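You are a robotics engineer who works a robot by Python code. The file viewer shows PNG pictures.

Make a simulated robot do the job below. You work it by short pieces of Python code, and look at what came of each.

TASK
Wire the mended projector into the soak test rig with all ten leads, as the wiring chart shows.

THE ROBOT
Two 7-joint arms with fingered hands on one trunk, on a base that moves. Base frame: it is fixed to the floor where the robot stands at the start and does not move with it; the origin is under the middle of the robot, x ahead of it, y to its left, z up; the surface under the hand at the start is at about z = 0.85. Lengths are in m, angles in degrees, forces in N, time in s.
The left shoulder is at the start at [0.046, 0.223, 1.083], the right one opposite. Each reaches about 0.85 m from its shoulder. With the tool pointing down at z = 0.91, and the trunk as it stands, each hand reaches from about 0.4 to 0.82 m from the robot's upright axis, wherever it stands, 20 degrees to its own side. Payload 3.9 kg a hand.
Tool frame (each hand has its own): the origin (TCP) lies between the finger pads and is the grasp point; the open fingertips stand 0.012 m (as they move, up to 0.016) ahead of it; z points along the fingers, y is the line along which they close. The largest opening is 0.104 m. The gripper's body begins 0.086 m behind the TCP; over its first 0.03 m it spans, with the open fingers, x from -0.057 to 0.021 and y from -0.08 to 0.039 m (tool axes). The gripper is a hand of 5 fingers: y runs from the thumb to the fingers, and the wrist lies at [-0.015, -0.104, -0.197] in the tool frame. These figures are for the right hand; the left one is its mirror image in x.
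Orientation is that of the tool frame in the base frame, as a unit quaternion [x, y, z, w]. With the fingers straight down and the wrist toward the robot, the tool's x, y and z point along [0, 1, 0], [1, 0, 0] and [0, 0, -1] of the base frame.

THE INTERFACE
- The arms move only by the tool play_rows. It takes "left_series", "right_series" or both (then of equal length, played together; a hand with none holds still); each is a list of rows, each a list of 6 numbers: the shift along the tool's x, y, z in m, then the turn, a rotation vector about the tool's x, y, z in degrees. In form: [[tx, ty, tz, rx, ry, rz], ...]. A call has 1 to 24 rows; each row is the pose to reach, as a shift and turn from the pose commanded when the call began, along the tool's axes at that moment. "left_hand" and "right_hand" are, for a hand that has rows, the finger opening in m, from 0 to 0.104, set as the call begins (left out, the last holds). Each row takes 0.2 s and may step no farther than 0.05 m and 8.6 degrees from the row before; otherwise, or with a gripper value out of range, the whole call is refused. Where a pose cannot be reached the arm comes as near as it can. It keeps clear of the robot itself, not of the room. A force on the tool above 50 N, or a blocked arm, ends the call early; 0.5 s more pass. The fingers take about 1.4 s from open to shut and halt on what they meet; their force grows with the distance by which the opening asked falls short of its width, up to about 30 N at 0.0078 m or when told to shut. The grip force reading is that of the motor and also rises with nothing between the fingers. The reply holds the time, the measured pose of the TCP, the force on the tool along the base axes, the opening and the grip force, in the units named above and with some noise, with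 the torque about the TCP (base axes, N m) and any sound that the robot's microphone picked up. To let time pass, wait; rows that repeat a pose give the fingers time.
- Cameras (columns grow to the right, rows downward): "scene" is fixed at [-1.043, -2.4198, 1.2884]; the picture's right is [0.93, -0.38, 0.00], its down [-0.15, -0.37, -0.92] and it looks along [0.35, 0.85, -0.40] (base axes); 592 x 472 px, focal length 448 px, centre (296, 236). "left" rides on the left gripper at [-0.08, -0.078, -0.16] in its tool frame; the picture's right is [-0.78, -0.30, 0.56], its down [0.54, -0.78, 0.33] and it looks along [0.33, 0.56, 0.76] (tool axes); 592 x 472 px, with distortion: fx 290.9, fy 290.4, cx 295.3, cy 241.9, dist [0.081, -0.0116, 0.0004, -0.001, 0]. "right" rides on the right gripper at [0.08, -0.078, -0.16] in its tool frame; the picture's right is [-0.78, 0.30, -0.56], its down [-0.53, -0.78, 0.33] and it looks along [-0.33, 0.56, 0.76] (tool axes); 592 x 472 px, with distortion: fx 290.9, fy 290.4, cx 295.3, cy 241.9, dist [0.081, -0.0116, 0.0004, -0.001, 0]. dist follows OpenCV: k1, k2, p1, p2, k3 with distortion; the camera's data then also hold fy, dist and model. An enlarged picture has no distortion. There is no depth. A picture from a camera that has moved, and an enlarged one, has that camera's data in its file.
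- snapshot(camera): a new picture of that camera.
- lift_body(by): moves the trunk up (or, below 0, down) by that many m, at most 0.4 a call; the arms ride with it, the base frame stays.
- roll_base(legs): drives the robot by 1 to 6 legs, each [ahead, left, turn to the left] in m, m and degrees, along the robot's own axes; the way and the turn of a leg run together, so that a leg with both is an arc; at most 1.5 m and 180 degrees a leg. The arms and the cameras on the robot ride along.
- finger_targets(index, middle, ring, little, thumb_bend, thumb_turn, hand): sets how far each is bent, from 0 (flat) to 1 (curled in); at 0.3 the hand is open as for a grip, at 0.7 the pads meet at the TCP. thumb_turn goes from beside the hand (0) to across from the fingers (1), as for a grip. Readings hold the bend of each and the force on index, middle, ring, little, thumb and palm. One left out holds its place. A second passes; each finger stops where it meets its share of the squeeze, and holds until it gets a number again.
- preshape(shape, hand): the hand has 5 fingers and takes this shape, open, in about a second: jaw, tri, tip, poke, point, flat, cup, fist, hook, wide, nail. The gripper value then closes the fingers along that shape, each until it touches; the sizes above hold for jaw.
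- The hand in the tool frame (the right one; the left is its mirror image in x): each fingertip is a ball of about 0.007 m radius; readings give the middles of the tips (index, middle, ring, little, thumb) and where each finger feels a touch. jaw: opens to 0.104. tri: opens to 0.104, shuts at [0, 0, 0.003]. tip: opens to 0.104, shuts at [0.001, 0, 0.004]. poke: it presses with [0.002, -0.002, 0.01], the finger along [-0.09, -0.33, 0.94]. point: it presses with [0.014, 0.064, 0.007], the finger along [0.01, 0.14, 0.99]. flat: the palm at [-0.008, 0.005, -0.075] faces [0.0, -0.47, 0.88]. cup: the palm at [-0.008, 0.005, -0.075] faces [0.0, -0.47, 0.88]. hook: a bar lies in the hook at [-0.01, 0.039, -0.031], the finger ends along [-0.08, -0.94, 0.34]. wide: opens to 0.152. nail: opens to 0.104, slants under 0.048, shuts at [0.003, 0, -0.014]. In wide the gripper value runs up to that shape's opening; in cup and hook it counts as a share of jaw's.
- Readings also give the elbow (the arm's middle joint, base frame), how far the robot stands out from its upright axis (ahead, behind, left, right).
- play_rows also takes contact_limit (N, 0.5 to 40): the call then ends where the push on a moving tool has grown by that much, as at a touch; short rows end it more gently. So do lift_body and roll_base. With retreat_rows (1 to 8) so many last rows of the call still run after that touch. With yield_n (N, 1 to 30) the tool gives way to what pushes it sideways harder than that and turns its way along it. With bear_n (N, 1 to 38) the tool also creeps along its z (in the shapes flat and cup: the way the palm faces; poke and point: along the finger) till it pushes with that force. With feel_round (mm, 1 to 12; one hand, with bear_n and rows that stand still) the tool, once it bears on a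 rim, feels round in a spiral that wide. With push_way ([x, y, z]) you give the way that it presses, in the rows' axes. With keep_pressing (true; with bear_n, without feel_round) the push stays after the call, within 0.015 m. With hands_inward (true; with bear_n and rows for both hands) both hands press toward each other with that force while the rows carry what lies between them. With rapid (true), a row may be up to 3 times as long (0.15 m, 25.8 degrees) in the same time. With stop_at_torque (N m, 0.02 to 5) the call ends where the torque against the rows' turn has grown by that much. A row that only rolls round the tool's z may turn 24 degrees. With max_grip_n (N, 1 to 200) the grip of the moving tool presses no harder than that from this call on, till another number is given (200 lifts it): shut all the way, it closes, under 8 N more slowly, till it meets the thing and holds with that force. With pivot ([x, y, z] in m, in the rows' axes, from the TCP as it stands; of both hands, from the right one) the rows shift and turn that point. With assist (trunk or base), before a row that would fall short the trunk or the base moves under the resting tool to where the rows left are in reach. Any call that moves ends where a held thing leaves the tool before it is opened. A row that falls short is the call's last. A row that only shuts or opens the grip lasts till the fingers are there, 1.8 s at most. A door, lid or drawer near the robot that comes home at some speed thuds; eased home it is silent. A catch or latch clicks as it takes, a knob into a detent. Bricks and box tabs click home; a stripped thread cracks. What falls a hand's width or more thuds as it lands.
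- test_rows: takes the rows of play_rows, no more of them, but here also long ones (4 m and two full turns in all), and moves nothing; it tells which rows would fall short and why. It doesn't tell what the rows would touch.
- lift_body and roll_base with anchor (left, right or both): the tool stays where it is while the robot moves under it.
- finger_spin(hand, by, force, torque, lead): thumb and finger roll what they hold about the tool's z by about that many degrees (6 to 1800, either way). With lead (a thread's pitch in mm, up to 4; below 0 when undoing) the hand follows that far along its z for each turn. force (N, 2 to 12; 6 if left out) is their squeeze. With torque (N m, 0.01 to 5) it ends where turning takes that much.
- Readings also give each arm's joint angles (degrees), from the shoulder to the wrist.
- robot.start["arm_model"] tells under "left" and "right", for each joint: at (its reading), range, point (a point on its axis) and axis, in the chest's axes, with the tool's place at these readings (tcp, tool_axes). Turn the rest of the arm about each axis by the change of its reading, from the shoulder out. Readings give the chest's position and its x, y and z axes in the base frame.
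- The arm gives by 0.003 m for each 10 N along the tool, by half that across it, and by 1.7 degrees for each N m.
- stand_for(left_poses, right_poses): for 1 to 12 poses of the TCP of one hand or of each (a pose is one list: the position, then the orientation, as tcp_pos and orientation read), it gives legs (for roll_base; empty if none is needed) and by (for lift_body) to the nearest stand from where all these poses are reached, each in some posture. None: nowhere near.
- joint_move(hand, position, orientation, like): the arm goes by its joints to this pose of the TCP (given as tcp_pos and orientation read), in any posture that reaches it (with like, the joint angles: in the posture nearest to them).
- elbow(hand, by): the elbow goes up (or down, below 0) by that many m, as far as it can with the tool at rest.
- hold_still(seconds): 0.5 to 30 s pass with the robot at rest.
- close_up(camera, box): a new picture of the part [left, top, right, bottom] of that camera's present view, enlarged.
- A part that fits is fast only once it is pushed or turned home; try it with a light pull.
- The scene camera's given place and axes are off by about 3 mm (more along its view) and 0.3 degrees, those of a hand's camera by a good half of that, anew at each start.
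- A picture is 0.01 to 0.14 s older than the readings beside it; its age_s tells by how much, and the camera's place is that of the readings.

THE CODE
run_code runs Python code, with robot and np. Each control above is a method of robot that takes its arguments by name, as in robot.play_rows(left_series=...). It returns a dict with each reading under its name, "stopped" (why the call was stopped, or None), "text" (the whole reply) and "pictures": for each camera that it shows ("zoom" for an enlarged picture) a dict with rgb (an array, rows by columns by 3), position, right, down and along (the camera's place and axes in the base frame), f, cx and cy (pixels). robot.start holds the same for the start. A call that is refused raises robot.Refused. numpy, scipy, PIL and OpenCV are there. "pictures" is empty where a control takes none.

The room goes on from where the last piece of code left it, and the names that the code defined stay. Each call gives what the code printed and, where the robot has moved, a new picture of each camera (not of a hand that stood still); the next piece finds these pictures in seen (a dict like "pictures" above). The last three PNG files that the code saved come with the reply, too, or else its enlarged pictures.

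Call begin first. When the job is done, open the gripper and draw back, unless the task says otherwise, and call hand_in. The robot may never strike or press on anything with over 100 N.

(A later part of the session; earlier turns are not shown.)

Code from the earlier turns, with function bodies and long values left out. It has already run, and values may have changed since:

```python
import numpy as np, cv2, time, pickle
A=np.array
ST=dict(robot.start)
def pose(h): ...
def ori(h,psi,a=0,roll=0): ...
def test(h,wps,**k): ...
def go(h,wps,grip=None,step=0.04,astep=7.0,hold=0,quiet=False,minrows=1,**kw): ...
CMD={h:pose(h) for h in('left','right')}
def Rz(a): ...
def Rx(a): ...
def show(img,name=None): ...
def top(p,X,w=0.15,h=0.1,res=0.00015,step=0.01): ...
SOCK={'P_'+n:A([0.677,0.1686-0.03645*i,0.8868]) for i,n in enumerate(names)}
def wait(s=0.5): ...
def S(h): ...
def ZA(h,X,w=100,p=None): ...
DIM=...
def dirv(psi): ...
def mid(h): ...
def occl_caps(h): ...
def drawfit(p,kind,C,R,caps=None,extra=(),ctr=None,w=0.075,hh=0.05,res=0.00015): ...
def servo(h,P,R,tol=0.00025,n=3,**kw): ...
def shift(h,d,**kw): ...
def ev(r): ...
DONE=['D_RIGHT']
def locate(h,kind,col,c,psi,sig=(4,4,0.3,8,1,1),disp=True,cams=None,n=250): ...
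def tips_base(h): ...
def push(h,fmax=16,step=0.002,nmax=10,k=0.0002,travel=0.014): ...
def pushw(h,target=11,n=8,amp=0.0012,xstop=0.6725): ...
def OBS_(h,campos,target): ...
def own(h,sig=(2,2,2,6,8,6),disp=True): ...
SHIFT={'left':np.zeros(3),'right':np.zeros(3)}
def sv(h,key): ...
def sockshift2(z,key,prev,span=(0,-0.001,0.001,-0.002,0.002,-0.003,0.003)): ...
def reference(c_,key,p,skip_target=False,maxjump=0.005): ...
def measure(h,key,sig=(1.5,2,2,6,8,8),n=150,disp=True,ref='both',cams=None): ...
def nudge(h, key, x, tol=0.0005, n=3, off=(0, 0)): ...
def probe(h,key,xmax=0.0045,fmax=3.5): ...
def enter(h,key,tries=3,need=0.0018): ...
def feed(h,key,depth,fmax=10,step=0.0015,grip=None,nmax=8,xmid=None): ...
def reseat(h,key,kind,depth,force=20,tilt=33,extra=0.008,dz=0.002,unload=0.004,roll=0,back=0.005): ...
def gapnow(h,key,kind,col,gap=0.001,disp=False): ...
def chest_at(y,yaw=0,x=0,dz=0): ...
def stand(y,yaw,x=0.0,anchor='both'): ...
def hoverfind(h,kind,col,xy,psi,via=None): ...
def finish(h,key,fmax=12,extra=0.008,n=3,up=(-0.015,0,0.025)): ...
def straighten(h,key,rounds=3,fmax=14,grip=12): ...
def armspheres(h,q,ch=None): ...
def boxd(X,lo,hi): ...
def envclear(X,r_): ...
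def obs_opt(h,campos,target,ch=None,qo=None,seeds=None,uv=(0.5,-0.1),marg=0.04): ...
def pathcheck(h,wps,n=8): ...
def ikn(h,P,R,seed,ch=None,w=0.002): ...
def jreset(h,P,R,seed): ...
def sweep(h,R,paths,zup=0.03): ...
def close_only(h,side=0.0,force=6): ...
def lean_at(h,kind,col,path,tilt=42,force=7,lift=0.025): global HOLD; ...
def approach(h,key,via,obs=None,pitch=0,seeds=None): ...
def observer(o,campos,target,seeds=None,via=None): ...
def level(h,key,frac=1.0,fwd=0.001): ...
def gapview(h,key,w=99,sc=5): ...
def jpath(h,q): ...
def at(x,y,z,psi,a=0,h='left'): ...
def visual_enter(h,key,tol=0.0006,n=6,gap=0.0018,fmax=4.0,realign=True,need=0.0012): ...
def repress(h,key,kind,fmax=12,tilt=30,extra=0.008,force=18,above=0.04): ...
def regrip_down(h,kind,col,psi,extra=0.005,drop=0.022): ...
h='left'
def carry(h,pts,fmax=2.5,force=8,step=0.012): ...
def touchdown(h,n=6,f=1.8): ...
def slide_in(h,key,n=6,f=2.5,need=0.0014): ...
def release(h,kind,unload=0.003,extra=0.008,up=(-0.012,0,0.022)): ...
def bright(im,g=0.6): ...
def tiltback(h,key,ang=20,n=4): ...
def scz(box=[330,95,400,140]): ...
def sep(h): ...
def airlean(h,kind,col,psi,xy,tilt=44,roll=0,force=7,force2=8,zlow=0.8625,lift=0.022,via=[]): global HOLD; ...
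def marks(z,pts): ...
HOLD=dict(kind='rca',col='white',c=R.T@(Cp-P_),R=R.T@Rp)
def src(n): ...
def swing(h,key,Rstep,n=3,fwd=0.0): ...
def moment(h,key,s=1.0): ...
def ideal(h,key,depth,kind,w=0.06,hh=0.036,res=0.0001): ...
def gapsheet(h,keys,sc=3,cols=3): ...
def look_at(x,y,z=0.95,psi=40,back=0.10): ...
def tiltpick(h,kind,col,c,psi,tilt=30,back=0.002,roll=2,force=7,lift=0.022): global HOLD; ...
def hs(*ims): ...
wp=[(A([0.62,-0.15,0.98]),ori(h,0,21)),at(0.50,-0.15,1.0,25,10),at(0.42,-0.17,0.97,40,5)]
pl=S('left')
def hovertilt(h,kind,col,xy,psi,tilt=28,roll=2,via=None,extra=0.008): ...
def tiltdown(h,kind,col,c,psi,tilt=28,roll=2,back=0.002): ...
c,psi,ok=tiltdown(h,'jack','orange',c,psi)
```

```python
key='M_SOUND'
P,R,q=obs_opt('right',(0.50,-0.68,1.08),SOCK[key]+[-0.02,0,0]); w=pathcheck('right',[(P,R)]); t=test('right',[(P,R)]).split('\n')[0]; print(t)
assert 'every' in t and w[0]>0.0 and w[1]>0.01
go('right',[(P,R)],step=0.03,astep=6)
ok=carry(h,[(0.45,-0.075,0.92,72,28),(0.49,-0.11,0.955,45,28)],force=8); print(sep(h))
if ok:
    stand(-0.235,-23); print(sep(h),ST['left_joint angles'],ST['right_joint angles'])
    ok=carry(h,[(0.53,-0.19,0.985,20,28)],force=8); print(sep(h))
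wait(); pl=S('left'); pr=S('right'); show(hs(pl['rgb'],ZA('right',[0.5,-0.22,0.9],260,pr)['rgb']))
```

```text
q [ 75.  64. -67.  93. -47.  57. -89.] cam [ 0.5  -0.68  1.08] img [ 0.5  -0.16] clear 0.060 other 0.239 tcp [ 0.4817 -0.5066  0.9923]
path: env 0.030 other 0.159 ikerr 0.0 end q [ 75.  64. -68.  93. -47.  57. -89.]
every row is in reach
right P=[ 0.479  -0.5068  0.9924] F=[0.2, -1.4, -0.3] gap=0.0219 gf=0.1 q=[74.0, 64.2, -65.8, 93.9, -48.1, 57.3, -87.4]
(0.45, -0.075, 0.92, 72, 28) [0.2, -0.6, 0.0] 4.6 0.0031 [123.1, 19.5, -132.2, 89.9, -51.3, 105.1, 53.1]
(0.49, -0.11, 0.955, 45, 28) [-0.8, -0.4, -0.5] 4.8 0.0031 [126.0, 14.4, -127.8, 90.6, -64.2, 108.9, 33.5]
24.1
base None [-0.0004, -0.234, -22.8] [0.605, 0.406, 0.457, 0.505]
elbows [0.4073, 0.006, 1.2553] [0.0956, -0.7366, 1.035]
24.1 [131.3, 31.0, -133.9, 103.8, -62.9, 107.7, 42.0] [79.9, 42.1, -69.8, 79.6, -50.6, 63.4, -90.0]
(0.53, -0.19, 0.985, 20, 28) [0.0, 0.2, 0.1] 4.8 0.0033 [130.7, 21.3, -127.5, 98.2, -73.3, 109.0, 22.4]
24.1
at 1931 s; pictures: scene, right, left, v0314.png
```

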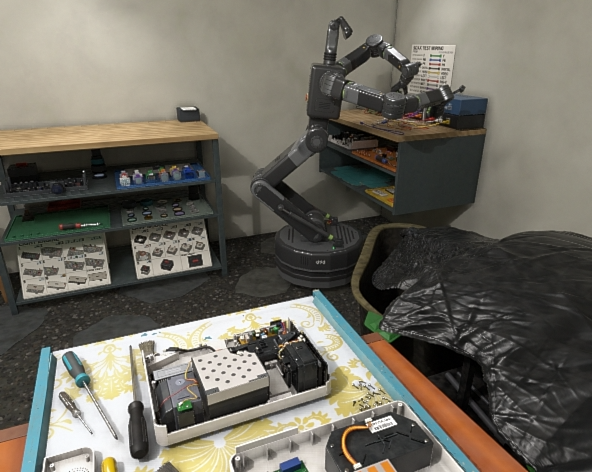

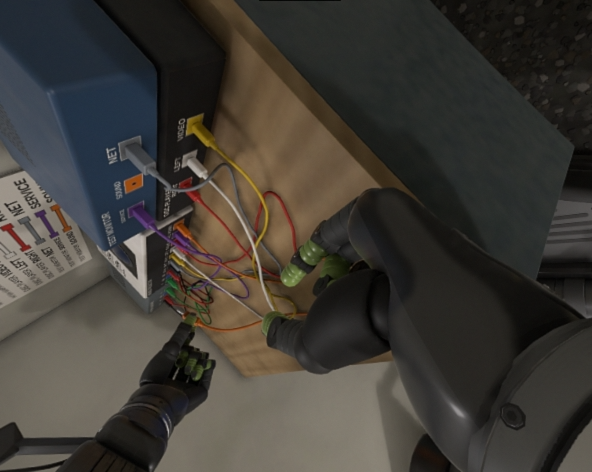

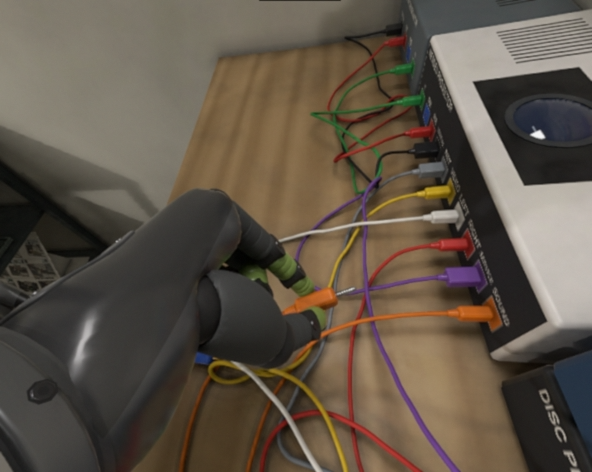

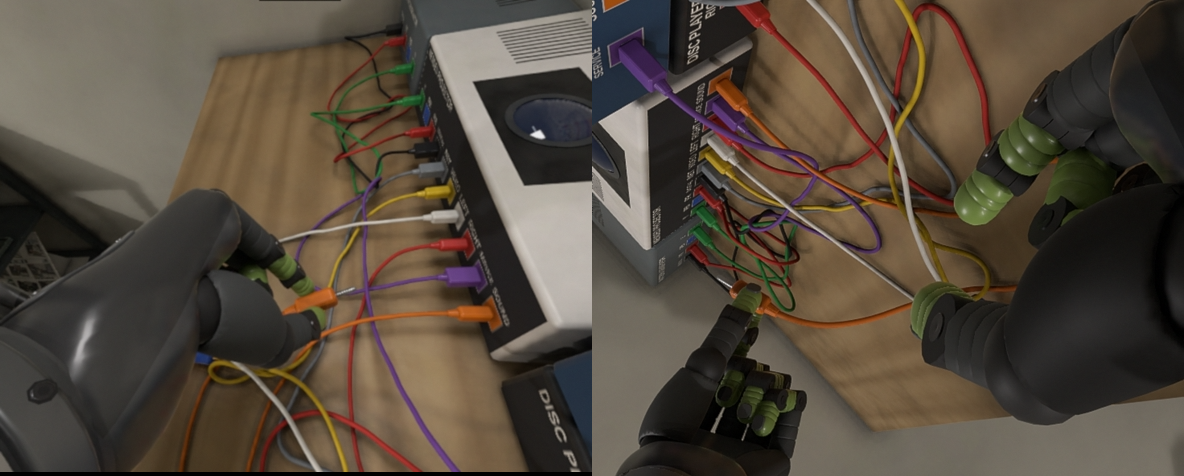

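```python
pts=[(0.565,-0.27,0.995,8,28),(0.595,-0.335,0.99,0,28),(0.615,-0.348,0.975,0,28)]
w=pathcheck(h,[at(*p) for p in pts]+[at(0.668,-0.352,0.962,0,28)])
assert w[1]>0.01
ok=carry(h,pts,force=8); print(sep(h))
wait(); own(h,disp=False); pl=S('left'); pr=S('right'); show(hs(pl['rgb'],ZA('right',[0.56,-0.3,0.92],260,pr)['rgb']))
```

```text
path: env -0.043 other 0.072 ikerr 0.0 end q [ 112.   -5. -128.   43.  -88.  100.  -20.]
(0.565, -0.27, 0.995, 8, 28) [0.6, 0.4, 0.2] 4.7 0.0037 [127.5, 11.9, -124.3, 85.3, -79.5, 107.9, 8.6]
(0.595, -0.335, 0.99, 0, 28) [0.8, 0.3, 0.2] 4.9 0.0037 [122.9, 3.2, -123.6, 70.7, -84.3, 105.5, -3.6]
(0.615, -0.348, 0.975, 0, 28) [0.0, -0.5, 0.2] 5.3 0.0045 [119.2, 0.2, -124.6, 62.7, -86.0, 104.2, -7.4]
21.1
in hand: pinch in plug frame mm [-2.6  0.8  2.4] ypr [-1.   7.4 10.9] rel tilt 20.7 48.0
at 1936 s; pictures: scene, left, v0315.png
```

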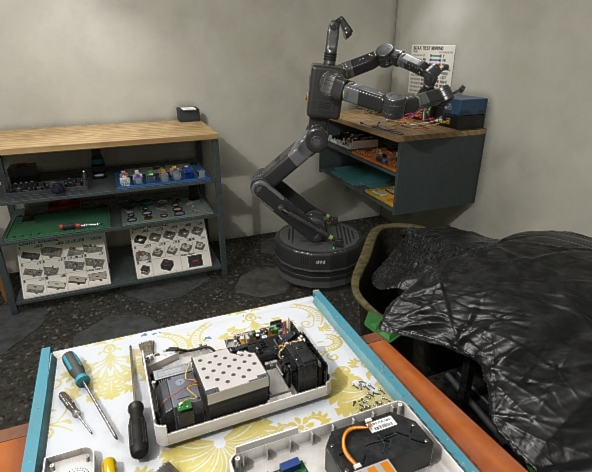

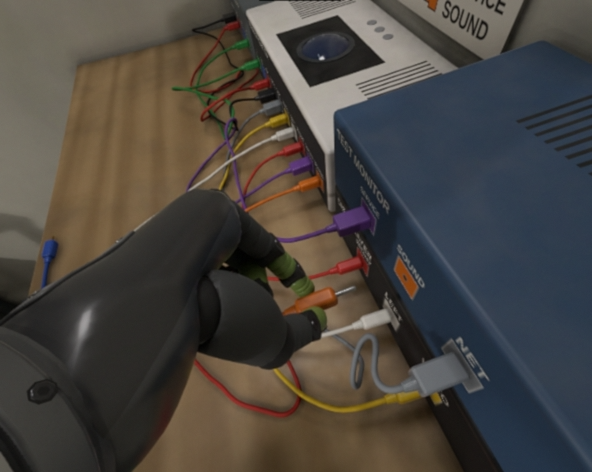

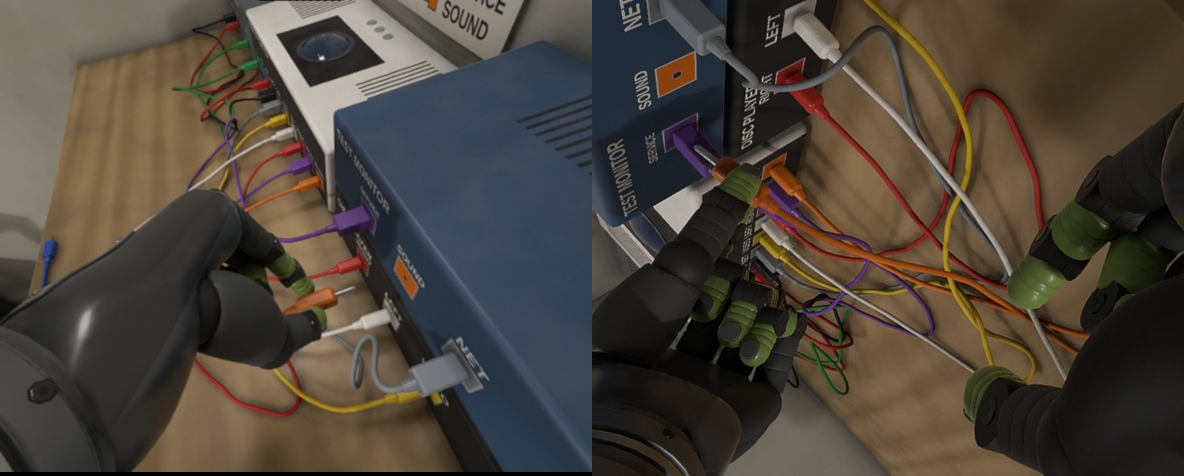

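```python
HOLD['R']=HOLD['R']@Rx(-6)
approach(h,key,[],obs=None,pitch=1); print(sep(h),ST[h+'_finger forces'],ST[h+'_joint angles'])
```

```text
left P=[ 0.6291 -0.3503  0.9649] F=[0.2, -0.3, 0.0] gap=0.0048 gf=3.7 q=[115.7, 1.2, -122.5, 53.2, -83.6, 102.5, -16.4]
tips tool [-0.0007  0.0071  0.0052] [-0.0016 -0.0139  0.0032] base [ 0.6315 -0.3436  0.9597] [ 0.6319 -0.3643  0.9635]
touch [[-0.0008, 0.0034, 0.0038], None, None, None, [-0.0011, -0.0081, 0.0028]] ff [5.1, 0.0, 0.0, 0.0, 5.1, 0.1] gap 0.0048 F [0.2, -0.3, 0.0]
tip-sock [-19.78  -4.12  -0.06] ypr [-2.2  3.7 -2.9] score 92 moved [ 1.5 -0.  -2.1] shifts [[1.1, -1.9, -0.4], [0.9, -1.8, -3.5]]
servo err mm [ 1.38  0.61 -0.33] F [0.0, 0.2, 0.1]
tip-sock [-8.36 -1.69  0.1 ] ypr [-2.1  1.9 -6.9] score 88 moved [-0.7 -1.2 -0.2] shifts [[0.1, -2.0, -0.5], [0.9, -1.8, -3.5]]
21.1 [5.0, 0.1, 0.0, 0.0, 5.1, 0.0] [113.3, -1.4, -122.6, 43.2, -82.9, 104.8, -22.0]
at 1940 s; pictures: scene, left, v0316.png
```

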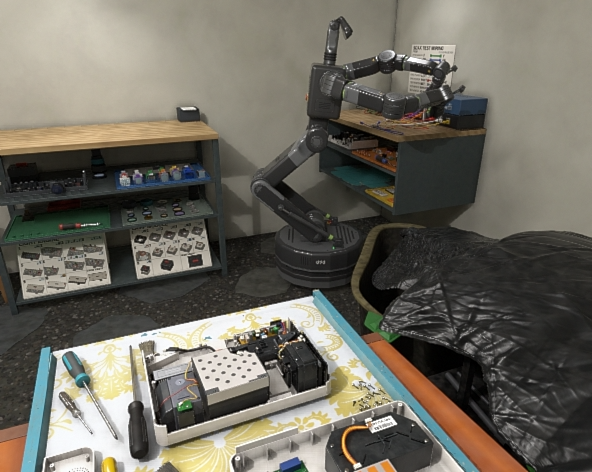

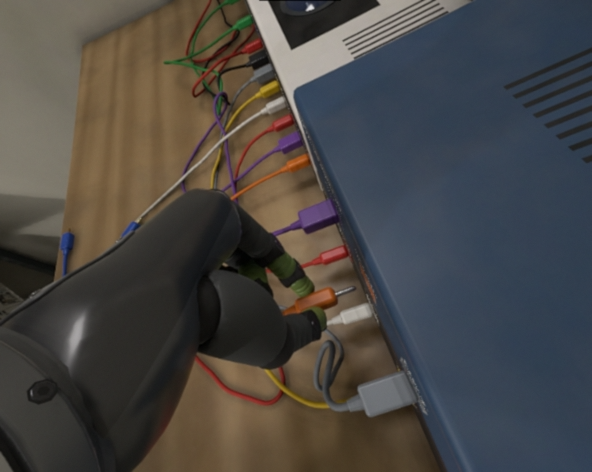

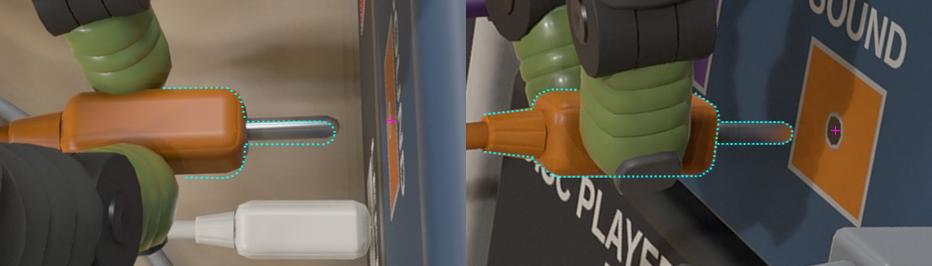

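```python
HOLD['R']=HOLD['R']@Rz(2.5); HOLD['c']=HOLD['c']+HOLD['R'][:,1]*0.0002
measure(h,key,sig=(1.2,1.2,1.2,3,4,3),n=260)
print(np.degrees(np.arcsin(pose(h)[1][0,2])))
```

```text
tip-sock [-8.2  -0.64 -0.25] ypr [-0.2  1.3 -6.1] score 105 moved [ 0.1 -0.  -0.1] shifts [[0.1, -2.0, -0.5], [0.9, -1.8, -3.5]]
18.182282615999057
at 1940 s; pictures: v0317.png
```

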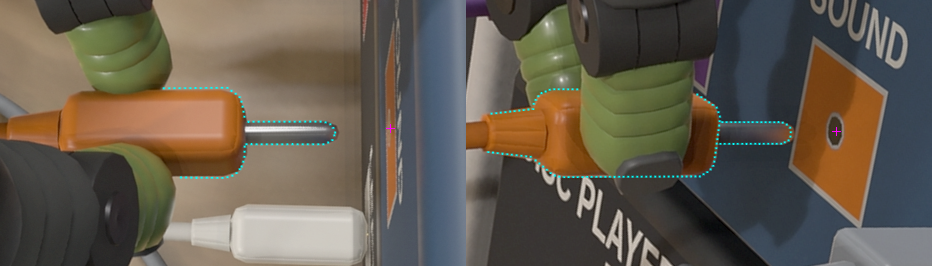

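```python
ok=visual_enter(h,key,realign=False,n=4); print(ok,sep(h),ST[h+'_finger forces'])
```

```text
tip-sock [-8.13 -0.65 -0.25] ypr [-0.3  1.3 -5.7] score 99 moved [ 0.1  0.  -0. ] shifts [[0.1, -2.0, -0.5], [0.9, -1.8, -3.5]]
left keeps old shift
right keeps old shift
tip-sock [-3.02 -0.64 -0.19] ypr [ 0.3  1.2 -6.3] score 97 moved [ 0.3 -1.1 -0.1] shifts [[0.1, -2.0, -0.5], [0.9, -1.8, -3.5]]
left keeps old shift
right keeps old shift
tip-sock [-2.06  0.17 -0.5 ] ypr [ 0.4  1.1 -6.6] score 101 moved [ 0.1  0.9 -0.4] shifts [[0.1, -2.0, -0.5], [0.9, -1.8, -3.5]]
  probe [-0.7  0.2 -1. ] F [ 0.1 -0.2  0.3]
  probe [ 1.6 -0.9 -1.9] F [ 0.   0.2 -0.2]
  probe [2.5 1.5 0.8] F [-1.2  0.   0.2]
  probe [ 5.6  0.6 -0.8] F [-1.9 -0.4  1.1]
left keeps old shift
right keeps old shift
tip-sock [ 2.54 -0.79  0.26] ypr [ 0.4 -0.7 -9. ] score 95 moved [-3.  -1.4  2.1] shifts [[0.1, -2.0, -0.5], [0.9, -1.8, -3.5]]
True 17.8 [3.7, 0.0, 0.0, 0.1, 3.6, 0.0]
at 1945 s; pictures: scene, left, v0318.png
```

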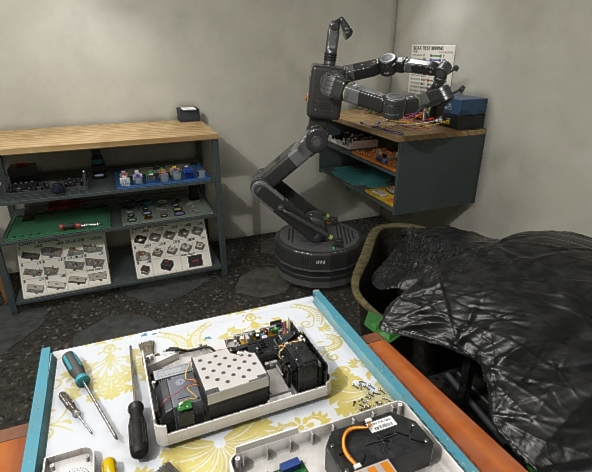

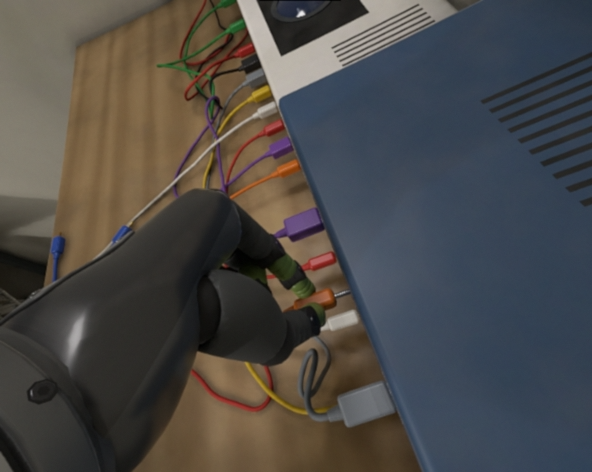

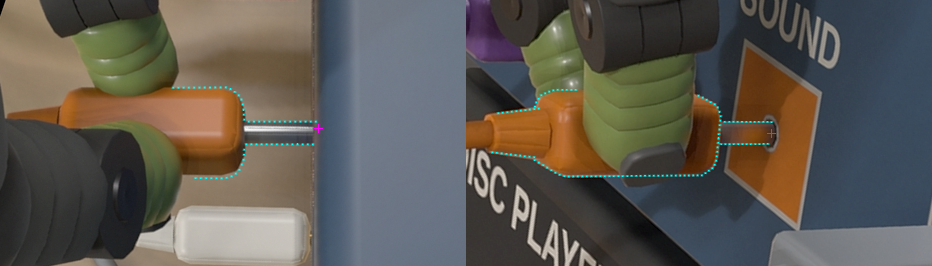

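```python
for i in range(3):
    r=shift(h,[0.0012,0,-0.0005],hold=2,quiet=True)
    print(ST[h+'_force'],ST[h+'_finger forces'],sep(h),tips_base(h),ev(r),r['stopped'])
    if r['stopped'] or sep(h)<16.5: break
pr=S('right'); z=dict(ZA('right',SOCK[key]+[-0.02,0,0],99,pr)); z['position']=z['position']+SHIFT['right']
C=SOCK[key]+[0.005-0.0137-0.0136,0,0]; Cc,rr=occl_caps(h)
show(drawfit(z,'jack',C,np.eye(3),(Cc+5,rr),[SOCK[key]],ctr=C+[0.004,0,0],w=0.08,hh=0.05,res=0.0001))
```

```text
[-3.3, 0.5, 0.3] [7.0, 0.1, 0.0, 0.0, 6.9, 0.0] 17.6 (array([ 0.656 , -0.341 ,  0.9627]), array([ 0.6563, -0.3586,  0.964 ])) [] None
[-3.4, 0.3, 0.3] [7.0, 0.1, 0.1, 0.0, 7.1, 0.1] 18.4 (array([ 0.6571, -0.3399,  0.9634]), array([ 0.6572, -0.3582,  0.9651])) [] None
[-3.4, -0.1, 0.2] [7.0, 0.1, 0.0, 0.0, 7.2, 0.0] 17.2 (array([ 0.6586, -0.3404,  0.9603]), array([ 0.6585, -0.3574,  0.9631])) [] None
at 1948 s; pictures: scene, left, v0319.png
```

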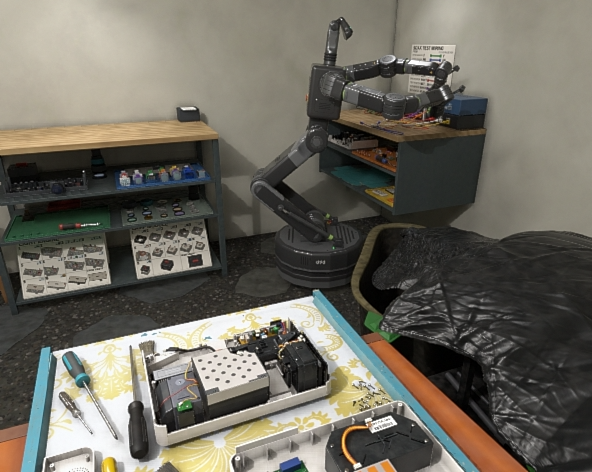

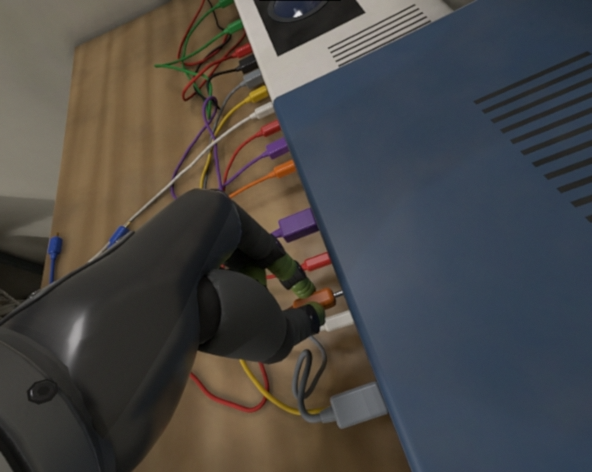

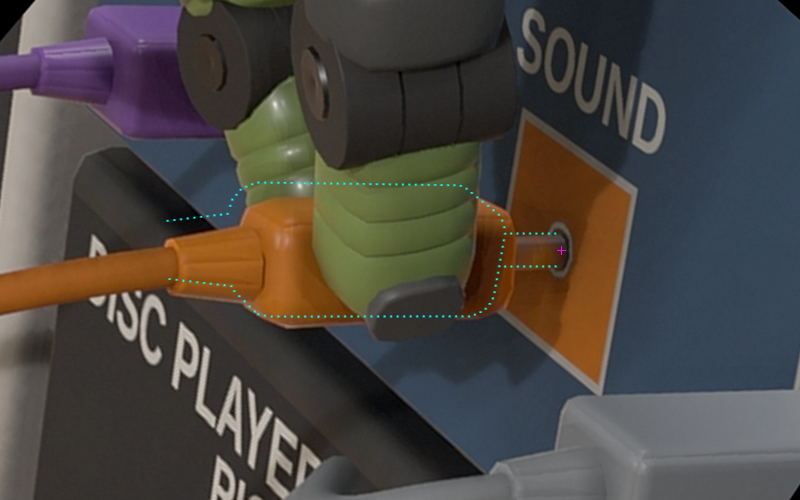

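```python
for i in range(2):
    r=shift(h,[0.0012,0,0],hold=2,quiet=True)
    print(ST[h+'_force'],ST[h+'_finger forces'],sep(h),tips_base(h),ev(r),r['stopped'])
    if r['stopped'] or sep(h)<16.5: break
reseat(h,key,'jack',0.0075,force=16,tilt=33,unload=0.0015,back=0.004,dz=0.0,extra=0.007)
print(sep(h),tips_base(h),ST[h+'_joint angles'])
ideal(h,key,0.0075,'jack')
```

```text
[-4.3, 0.7, 0.8] [7.1, 0.0, 0.1, 0.0, 7.2, 0.0] 17.9 (array([ 0.6585, -0.3397,  0.9605]), array([ 0.6589, -0.3575,  0.9627])) [] None
[-5.0, 0.3, 1.4] [7.1, 0.1, 0.1, 0.0, 7.3, 0.0] 17.9 (array([ 0.6596, -0.3392,  0.9617]), array([ 0.66  , -0.357 ,  0.9639])) [] None
regrip err [-0.6 -0.9 -1. ] F [-0.1, 0.0, 0.0]
  F [-0.5, 1.5, -0.3] ff [16.5, 0.0, 0.1, 0.0, 15.9, 0.1] gap 0.0048
20.7 (array([ 0.6597, -0.3403,  0.959 ]), array([ 0.6586, -0.361 ,  0.9582])) [108.3, 1.7, -113.5, 53.6, -105.9, 106.3, -11.1]
at 1956 s; pictures: scene, left, v0320.png
```

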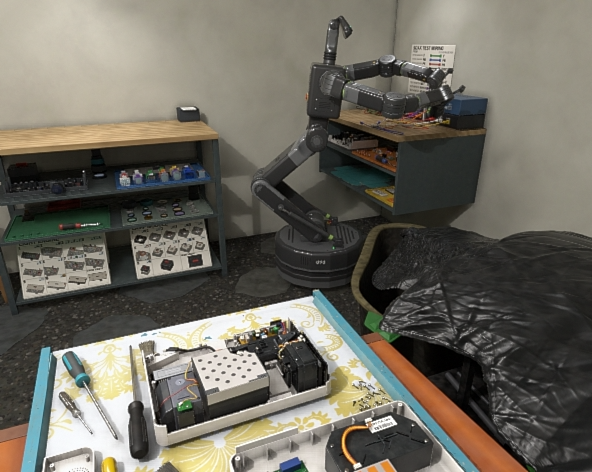

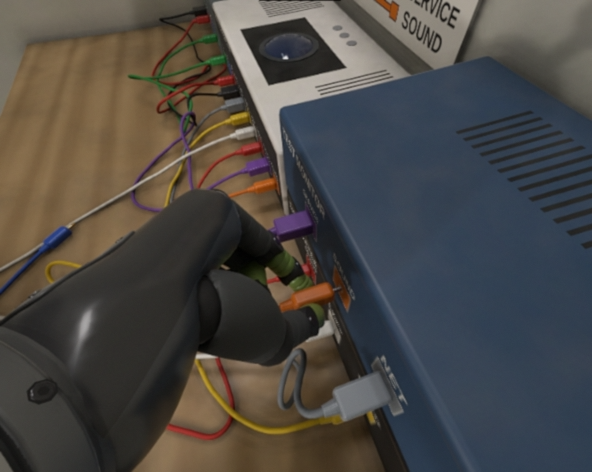

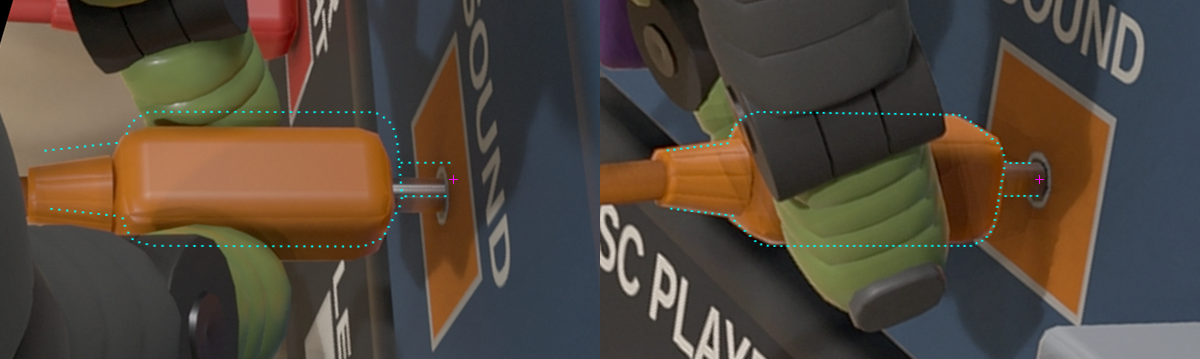

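```python
push(h,fmax=12.5,step=0.0015,nmax=12)
print(sep(h)); ideal(h,key,0.0137,'jack')
```

```text
dx 0.4 mid [ 0.6596 -0.3508  0.9585] F [-2.9  1.5  0.4] ff 16.7 [] 
dx 2.5 mid [ 0.6609 -0.3493  0.9577] F [-5.7  1.6  0. ] ff 17.1 [] 
dx 2.8 mid [ 0.6612 -0.3492  0.9573] F [-8.   2.6  0.4] ff 17.2 [] 
dx 4.2 mid [ 0.6626 -0.3486  0.9574] F [-9.6  1.1 -0.5] ff 17.1 [] 
dx 5.1 mid [ 0.6654 -0.349   0.9588] F [-7.8  1.9  0.5] ff 15.9 [] 
dx 6.4 mid [ 0.6655 -0.3496  0.9588] F [-8.  -0.5  0.5] ff 16.1 [] 
dx 6.9 mid [ 0.666  -0.3499  0.959 ] F [-8.2  0.6  0.4] ff 16.1 [] 
dx 6.4 mid [ 0.6655 -0.3494  0.9601] F [-11.5   0.4  -0.5] ff 16.2 [] 
dx 6.9 mid [ 0.666  -0.3496  0.9601] F [-13.6   0.7  -0.1] ff 16.7 [] 
20.8
at 1963 s; pictures: scene, left, v0321.png
```

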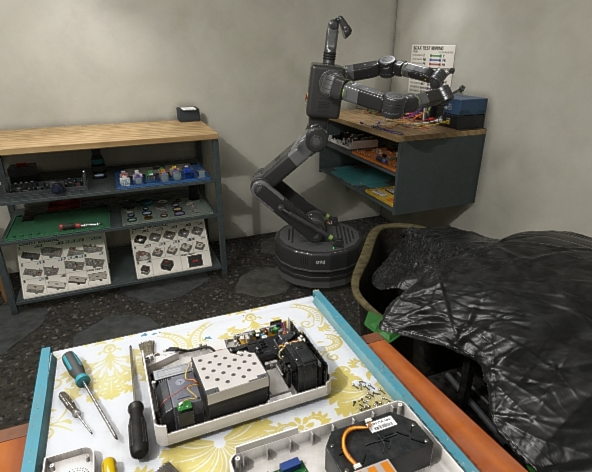

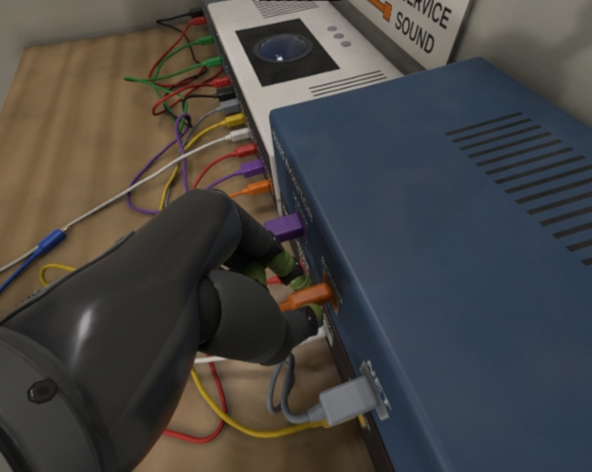

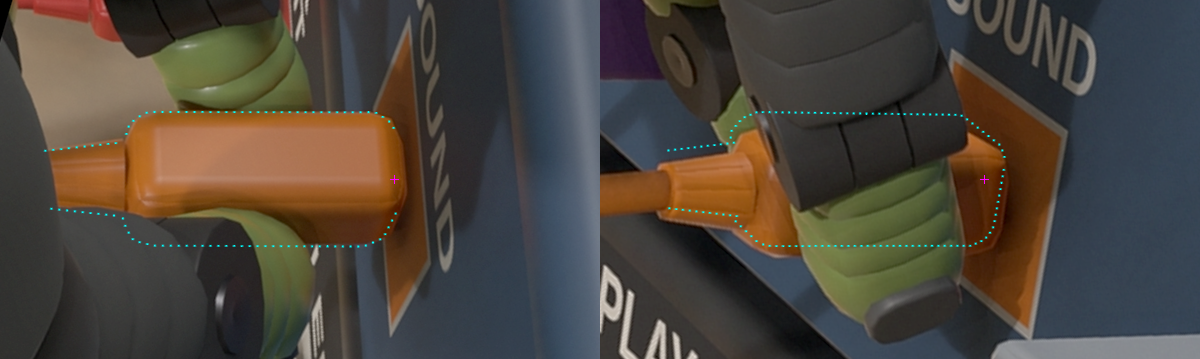

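```python
release(h,'jack',unload=0.006,extra=0.009,up=(-0.012,0,0.03))
wp=[(A([0.652,-0.385,1.012]),ori(h,0,19))]; t=test(h,wp).split('\n')[0]; print(t)
if 'every' in t:
    go(h,[(CMD[h][0]*[1,1,0]+[0,0,1.012],CMD[h][1])]+wp,step=0.01,astep=4,hold=1); wait()
    gapsheet(h,['D_VIDEO','D_LEFT','D_RIGHT','M_NET','M_SOUND','M_SERVICE'])
```

```text
F before opening [-5.5, -0.6, -2.2]
left hand would fall short: row 1 (row 1: the arm is stretched; short by 0.008 m and 3.0 degrees; the last pose is in reach with the trunk moved by -0.1 m; with assist the robot looks for a place from which the rows are in reach)
at 1969 s; pictures: scene, left
```

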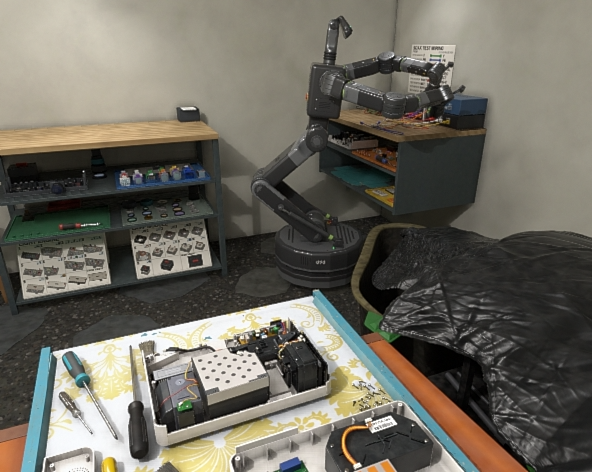

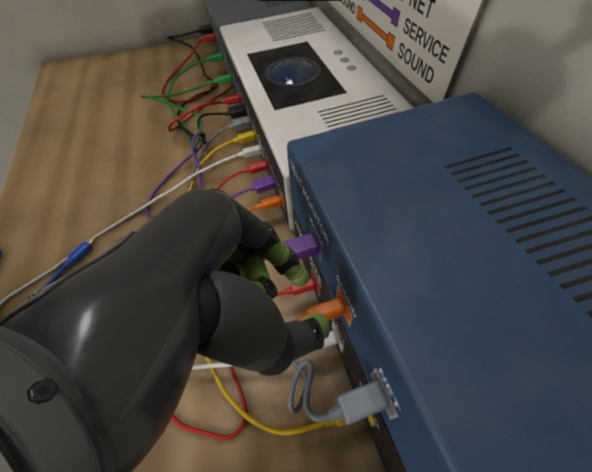

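```python
DONE.append('M_SOUND')
shift(h,[-0.03,0,0.025],step=0.015,hold=1,quiet=True)
P,R,q=obs_opt('left',(0.676,-0.40,1.17),SOCK['M_SOUND']+[-0.01,0,0.0]); t=test(h,[(P,R)]).split('\n')[0]; print(t[:100]); w=pathcheck(h,[(P,R)])
if 'every' in t and w[1]>0.01:
    go(h,[(P,R)],step=0.02,astep=5,hold=1); wait()
    gapsheet(h,['D_VIDEO','D_LEFT','D_RIGHT','M_NET','M_SOUND','M_SERVICE'])
```

```text
q [ 111.    3. -101.   41.  -78.  107.  -26.] cam [ 0.6757 -0.3998  1.1699] img [ 0.3  -0.21] clear 0.025 other 0.088 tcp [ 0.5952 -0.3986  0.9922]
every row is in reach
path: env 0.005 other 0.088 ikerr 0.0 end q [110.   3. -99.  41. -81. 108. -25.]
left P=[ 0.5994 -0.3973  0.9928] F=[0.4, -0.2, -0.9] gap=0.0202 gf=0.1 q=[110.1, 3.9, -98.5, 41.1, -81.0, 108.1, -25.6]
cam [ 0.6791 -0.3949  1.1674]
at 1972 s; pictures: scene, left, v0322.png
```

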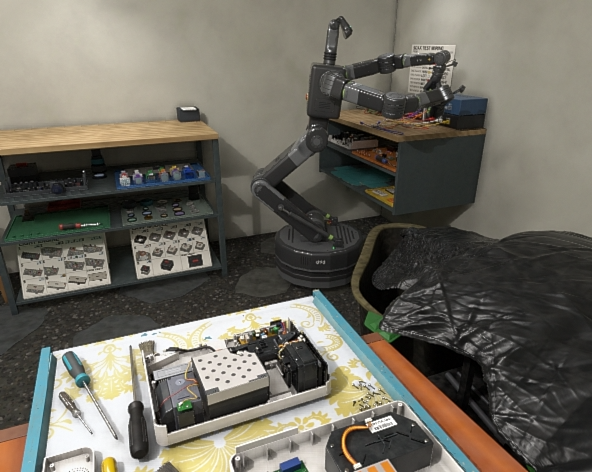

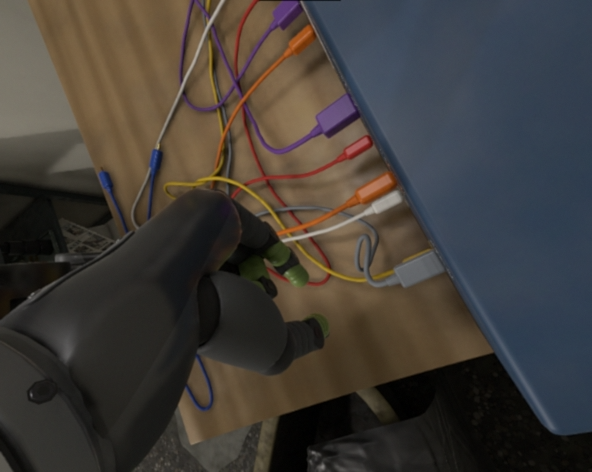

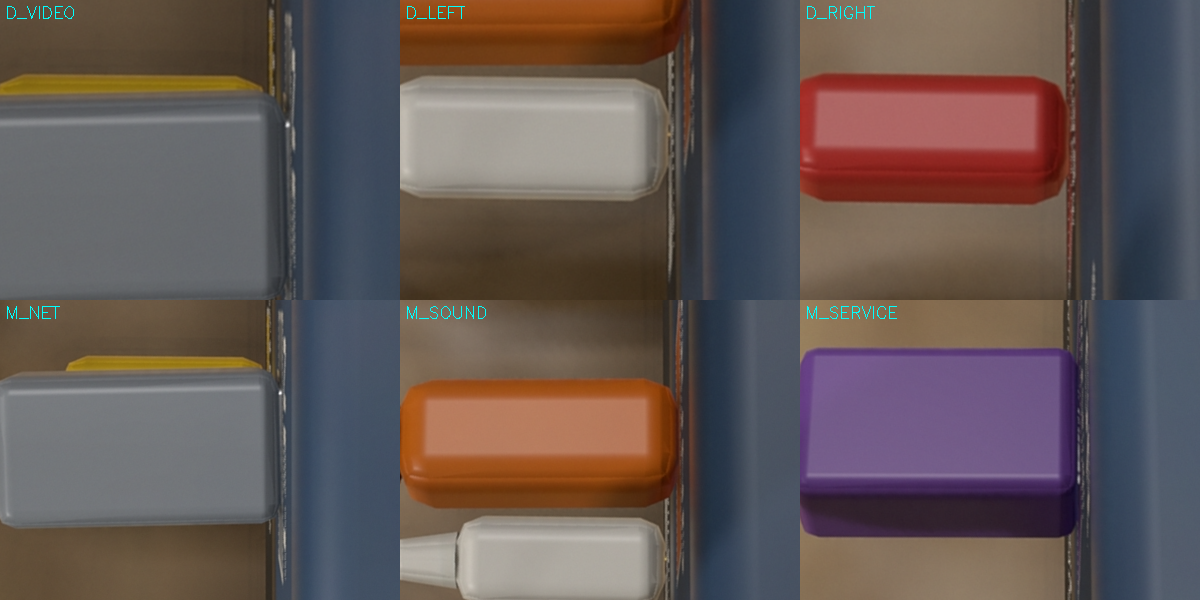

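```python
wp=[at(0.55,-0.32,1.03,5,12),at(0.46,-0.2,1.01,30,5),at(0.385,-0.20,0.98,40,5)]
t=test(h,wp).split('\n')[0]; print(t); w=pathcheck(h,wp); assert 'every' in t
go(h,wp,step=0.03,astep=6,hold=1); stand(-0.235,-8); wait()
pl=S('left'); show(top(pl,[0.42,-0.15,0.855],0.32,0.28,0.0003,0.02)); show(S('right')['rgb'])
```

```text
every row is in reach
path: env 0.028 other 0.096 ikerr 0.0 end q [ 135.   26. -125.  107.  -41.  100.   37.]
left P=[ 0.3889 -0.1986  0.9837] F=[0.4, 0.6, -0.1] gap=0.0202 gf=0.0 q=[135.1, 25.9, -125.7, 106.9, -41.1, 100.3, 36.2]
base None [-0.0043, -0.2305, -8.1] [0.55, 0.405, 0.325, 0.588]
elbows [0.3521, -0.0227, 1.2733] [0.1, -0.7693, 1.0512]
at 1979 s; pictures: scene, left, v0323.png, v0324.png
```

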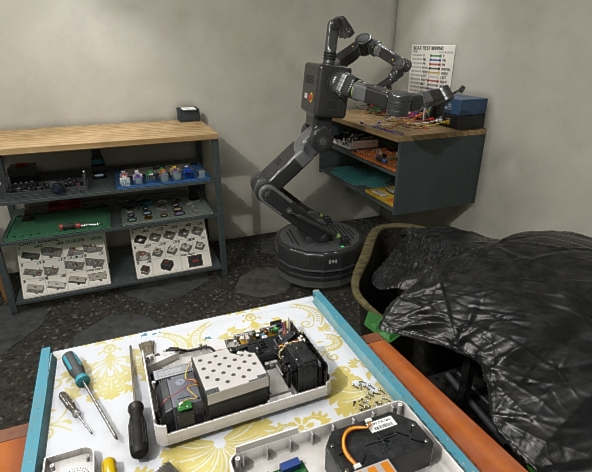

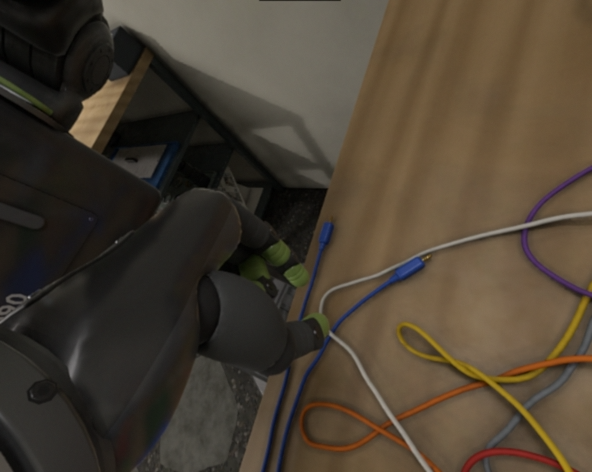

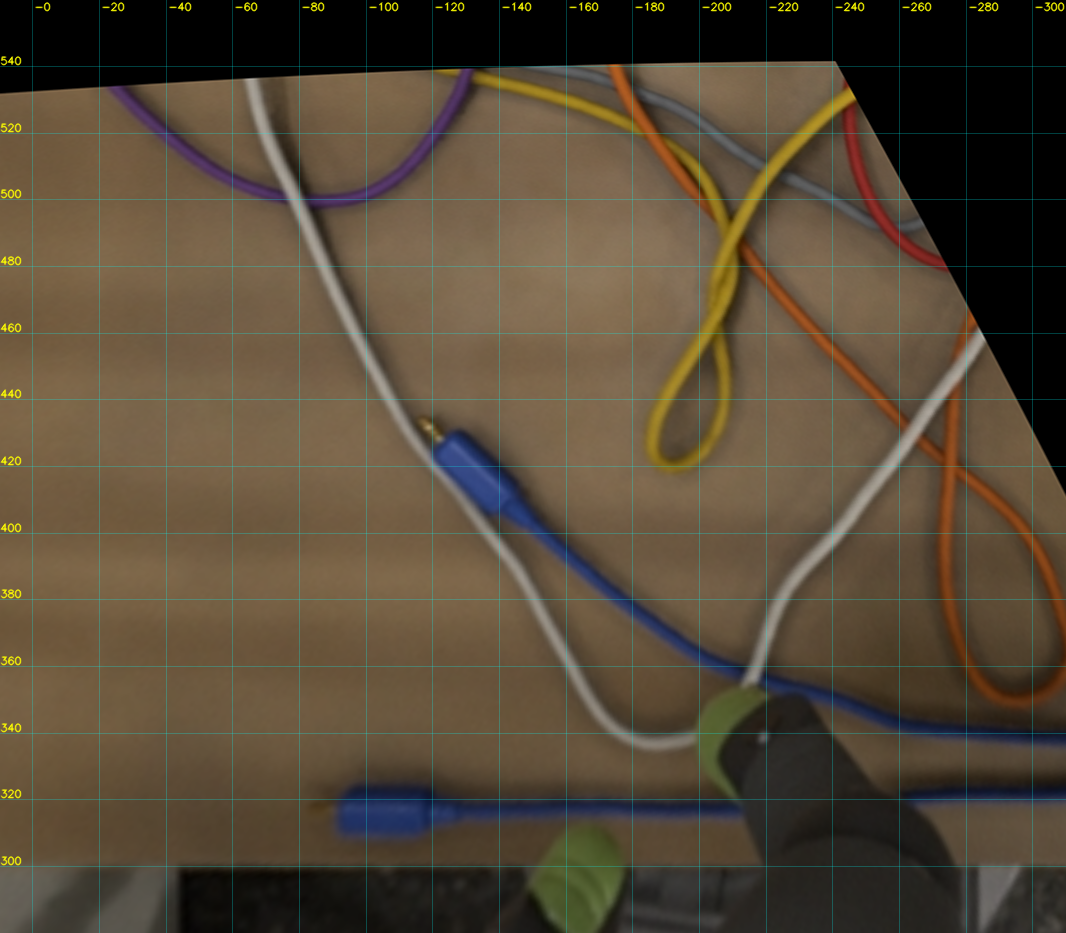

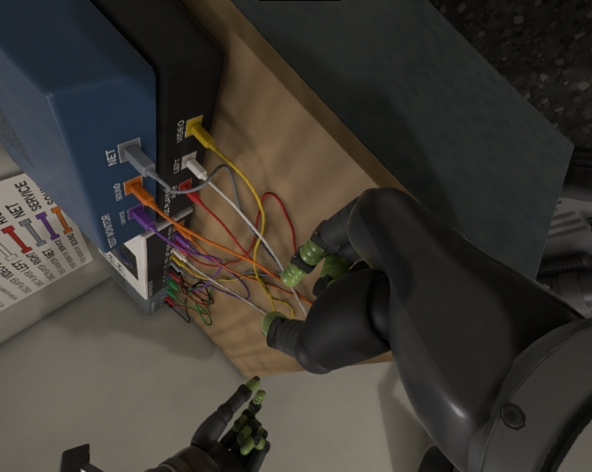

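```python
wp=[at(0.34,-0.33,0.97,40,5)]
t=test(h,wp).split('\n')[0]; print(t); w=pathcheck(h,wp); assert 'every' in t and w[1]>0.01
go(h,wp,step=0.03,astep=6,hold=1); wait()
pl=S('left'); show(ZA('left',[0.37,-0.18,0.855],220,pl)['rgb'])
```

```text
every row is in reach
path: env 0.074 other 0.124 ikerr 0.0 end q [ 125.  -12. -114.   76.  -36.  105.   35.]
left P=[ 0.3393 -0.3316  0.9749] F=[-0.5, -0.4, -0.7] gap=0.0202 gf=0.1 q=[114.5, -8.6, -100.3, 76.4, -47.4, 113.0, 44.6]
at 1981 s; pictures: scene, left, v0325.png
```

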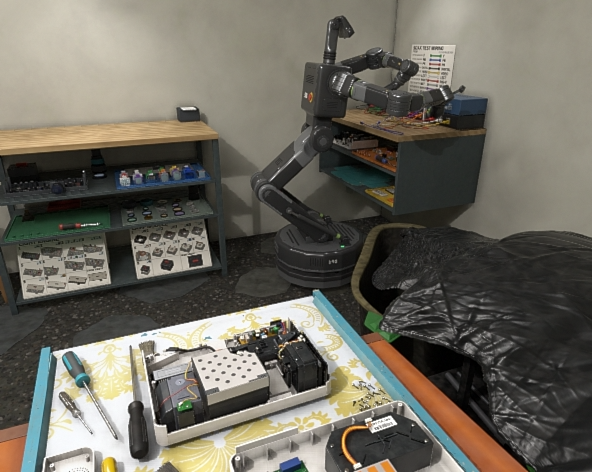

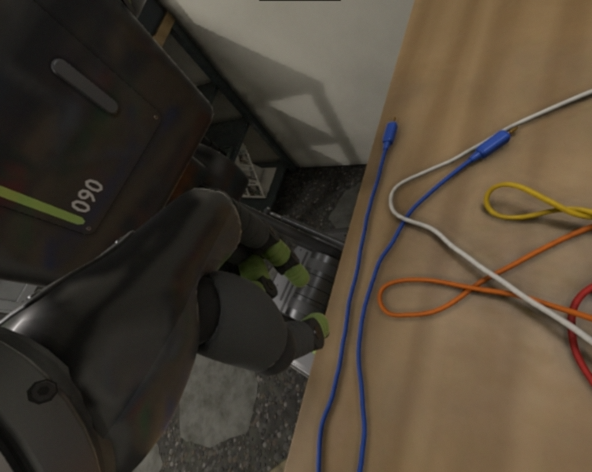

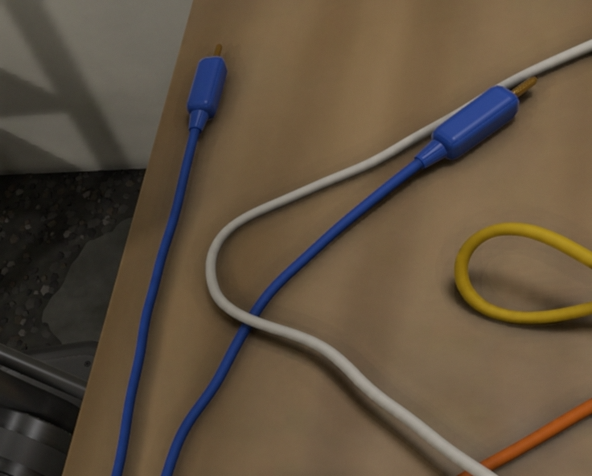

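```python
p1=pl; print(p1['position'])
go(h,[at(0.36,-0.22,0.97,40,5)],step=0.03,astep=6,hold=1,quiet=True); wait(); p2=S('left'); print(p2['position'])
show(hs(top(p1,[0.44,-0.26,0.855],0.18,0.2,0.0003,0.02),top(p2,[0.44,-0.26,0.855],0.18,0.2,0.0003,0.02)))
```

```text
[ 0.4372 -0.3467  1.1379]
[ 0.4579 -0.2365  1.1381]
at 1983 s; pictures: scene, left, v0326.png
```

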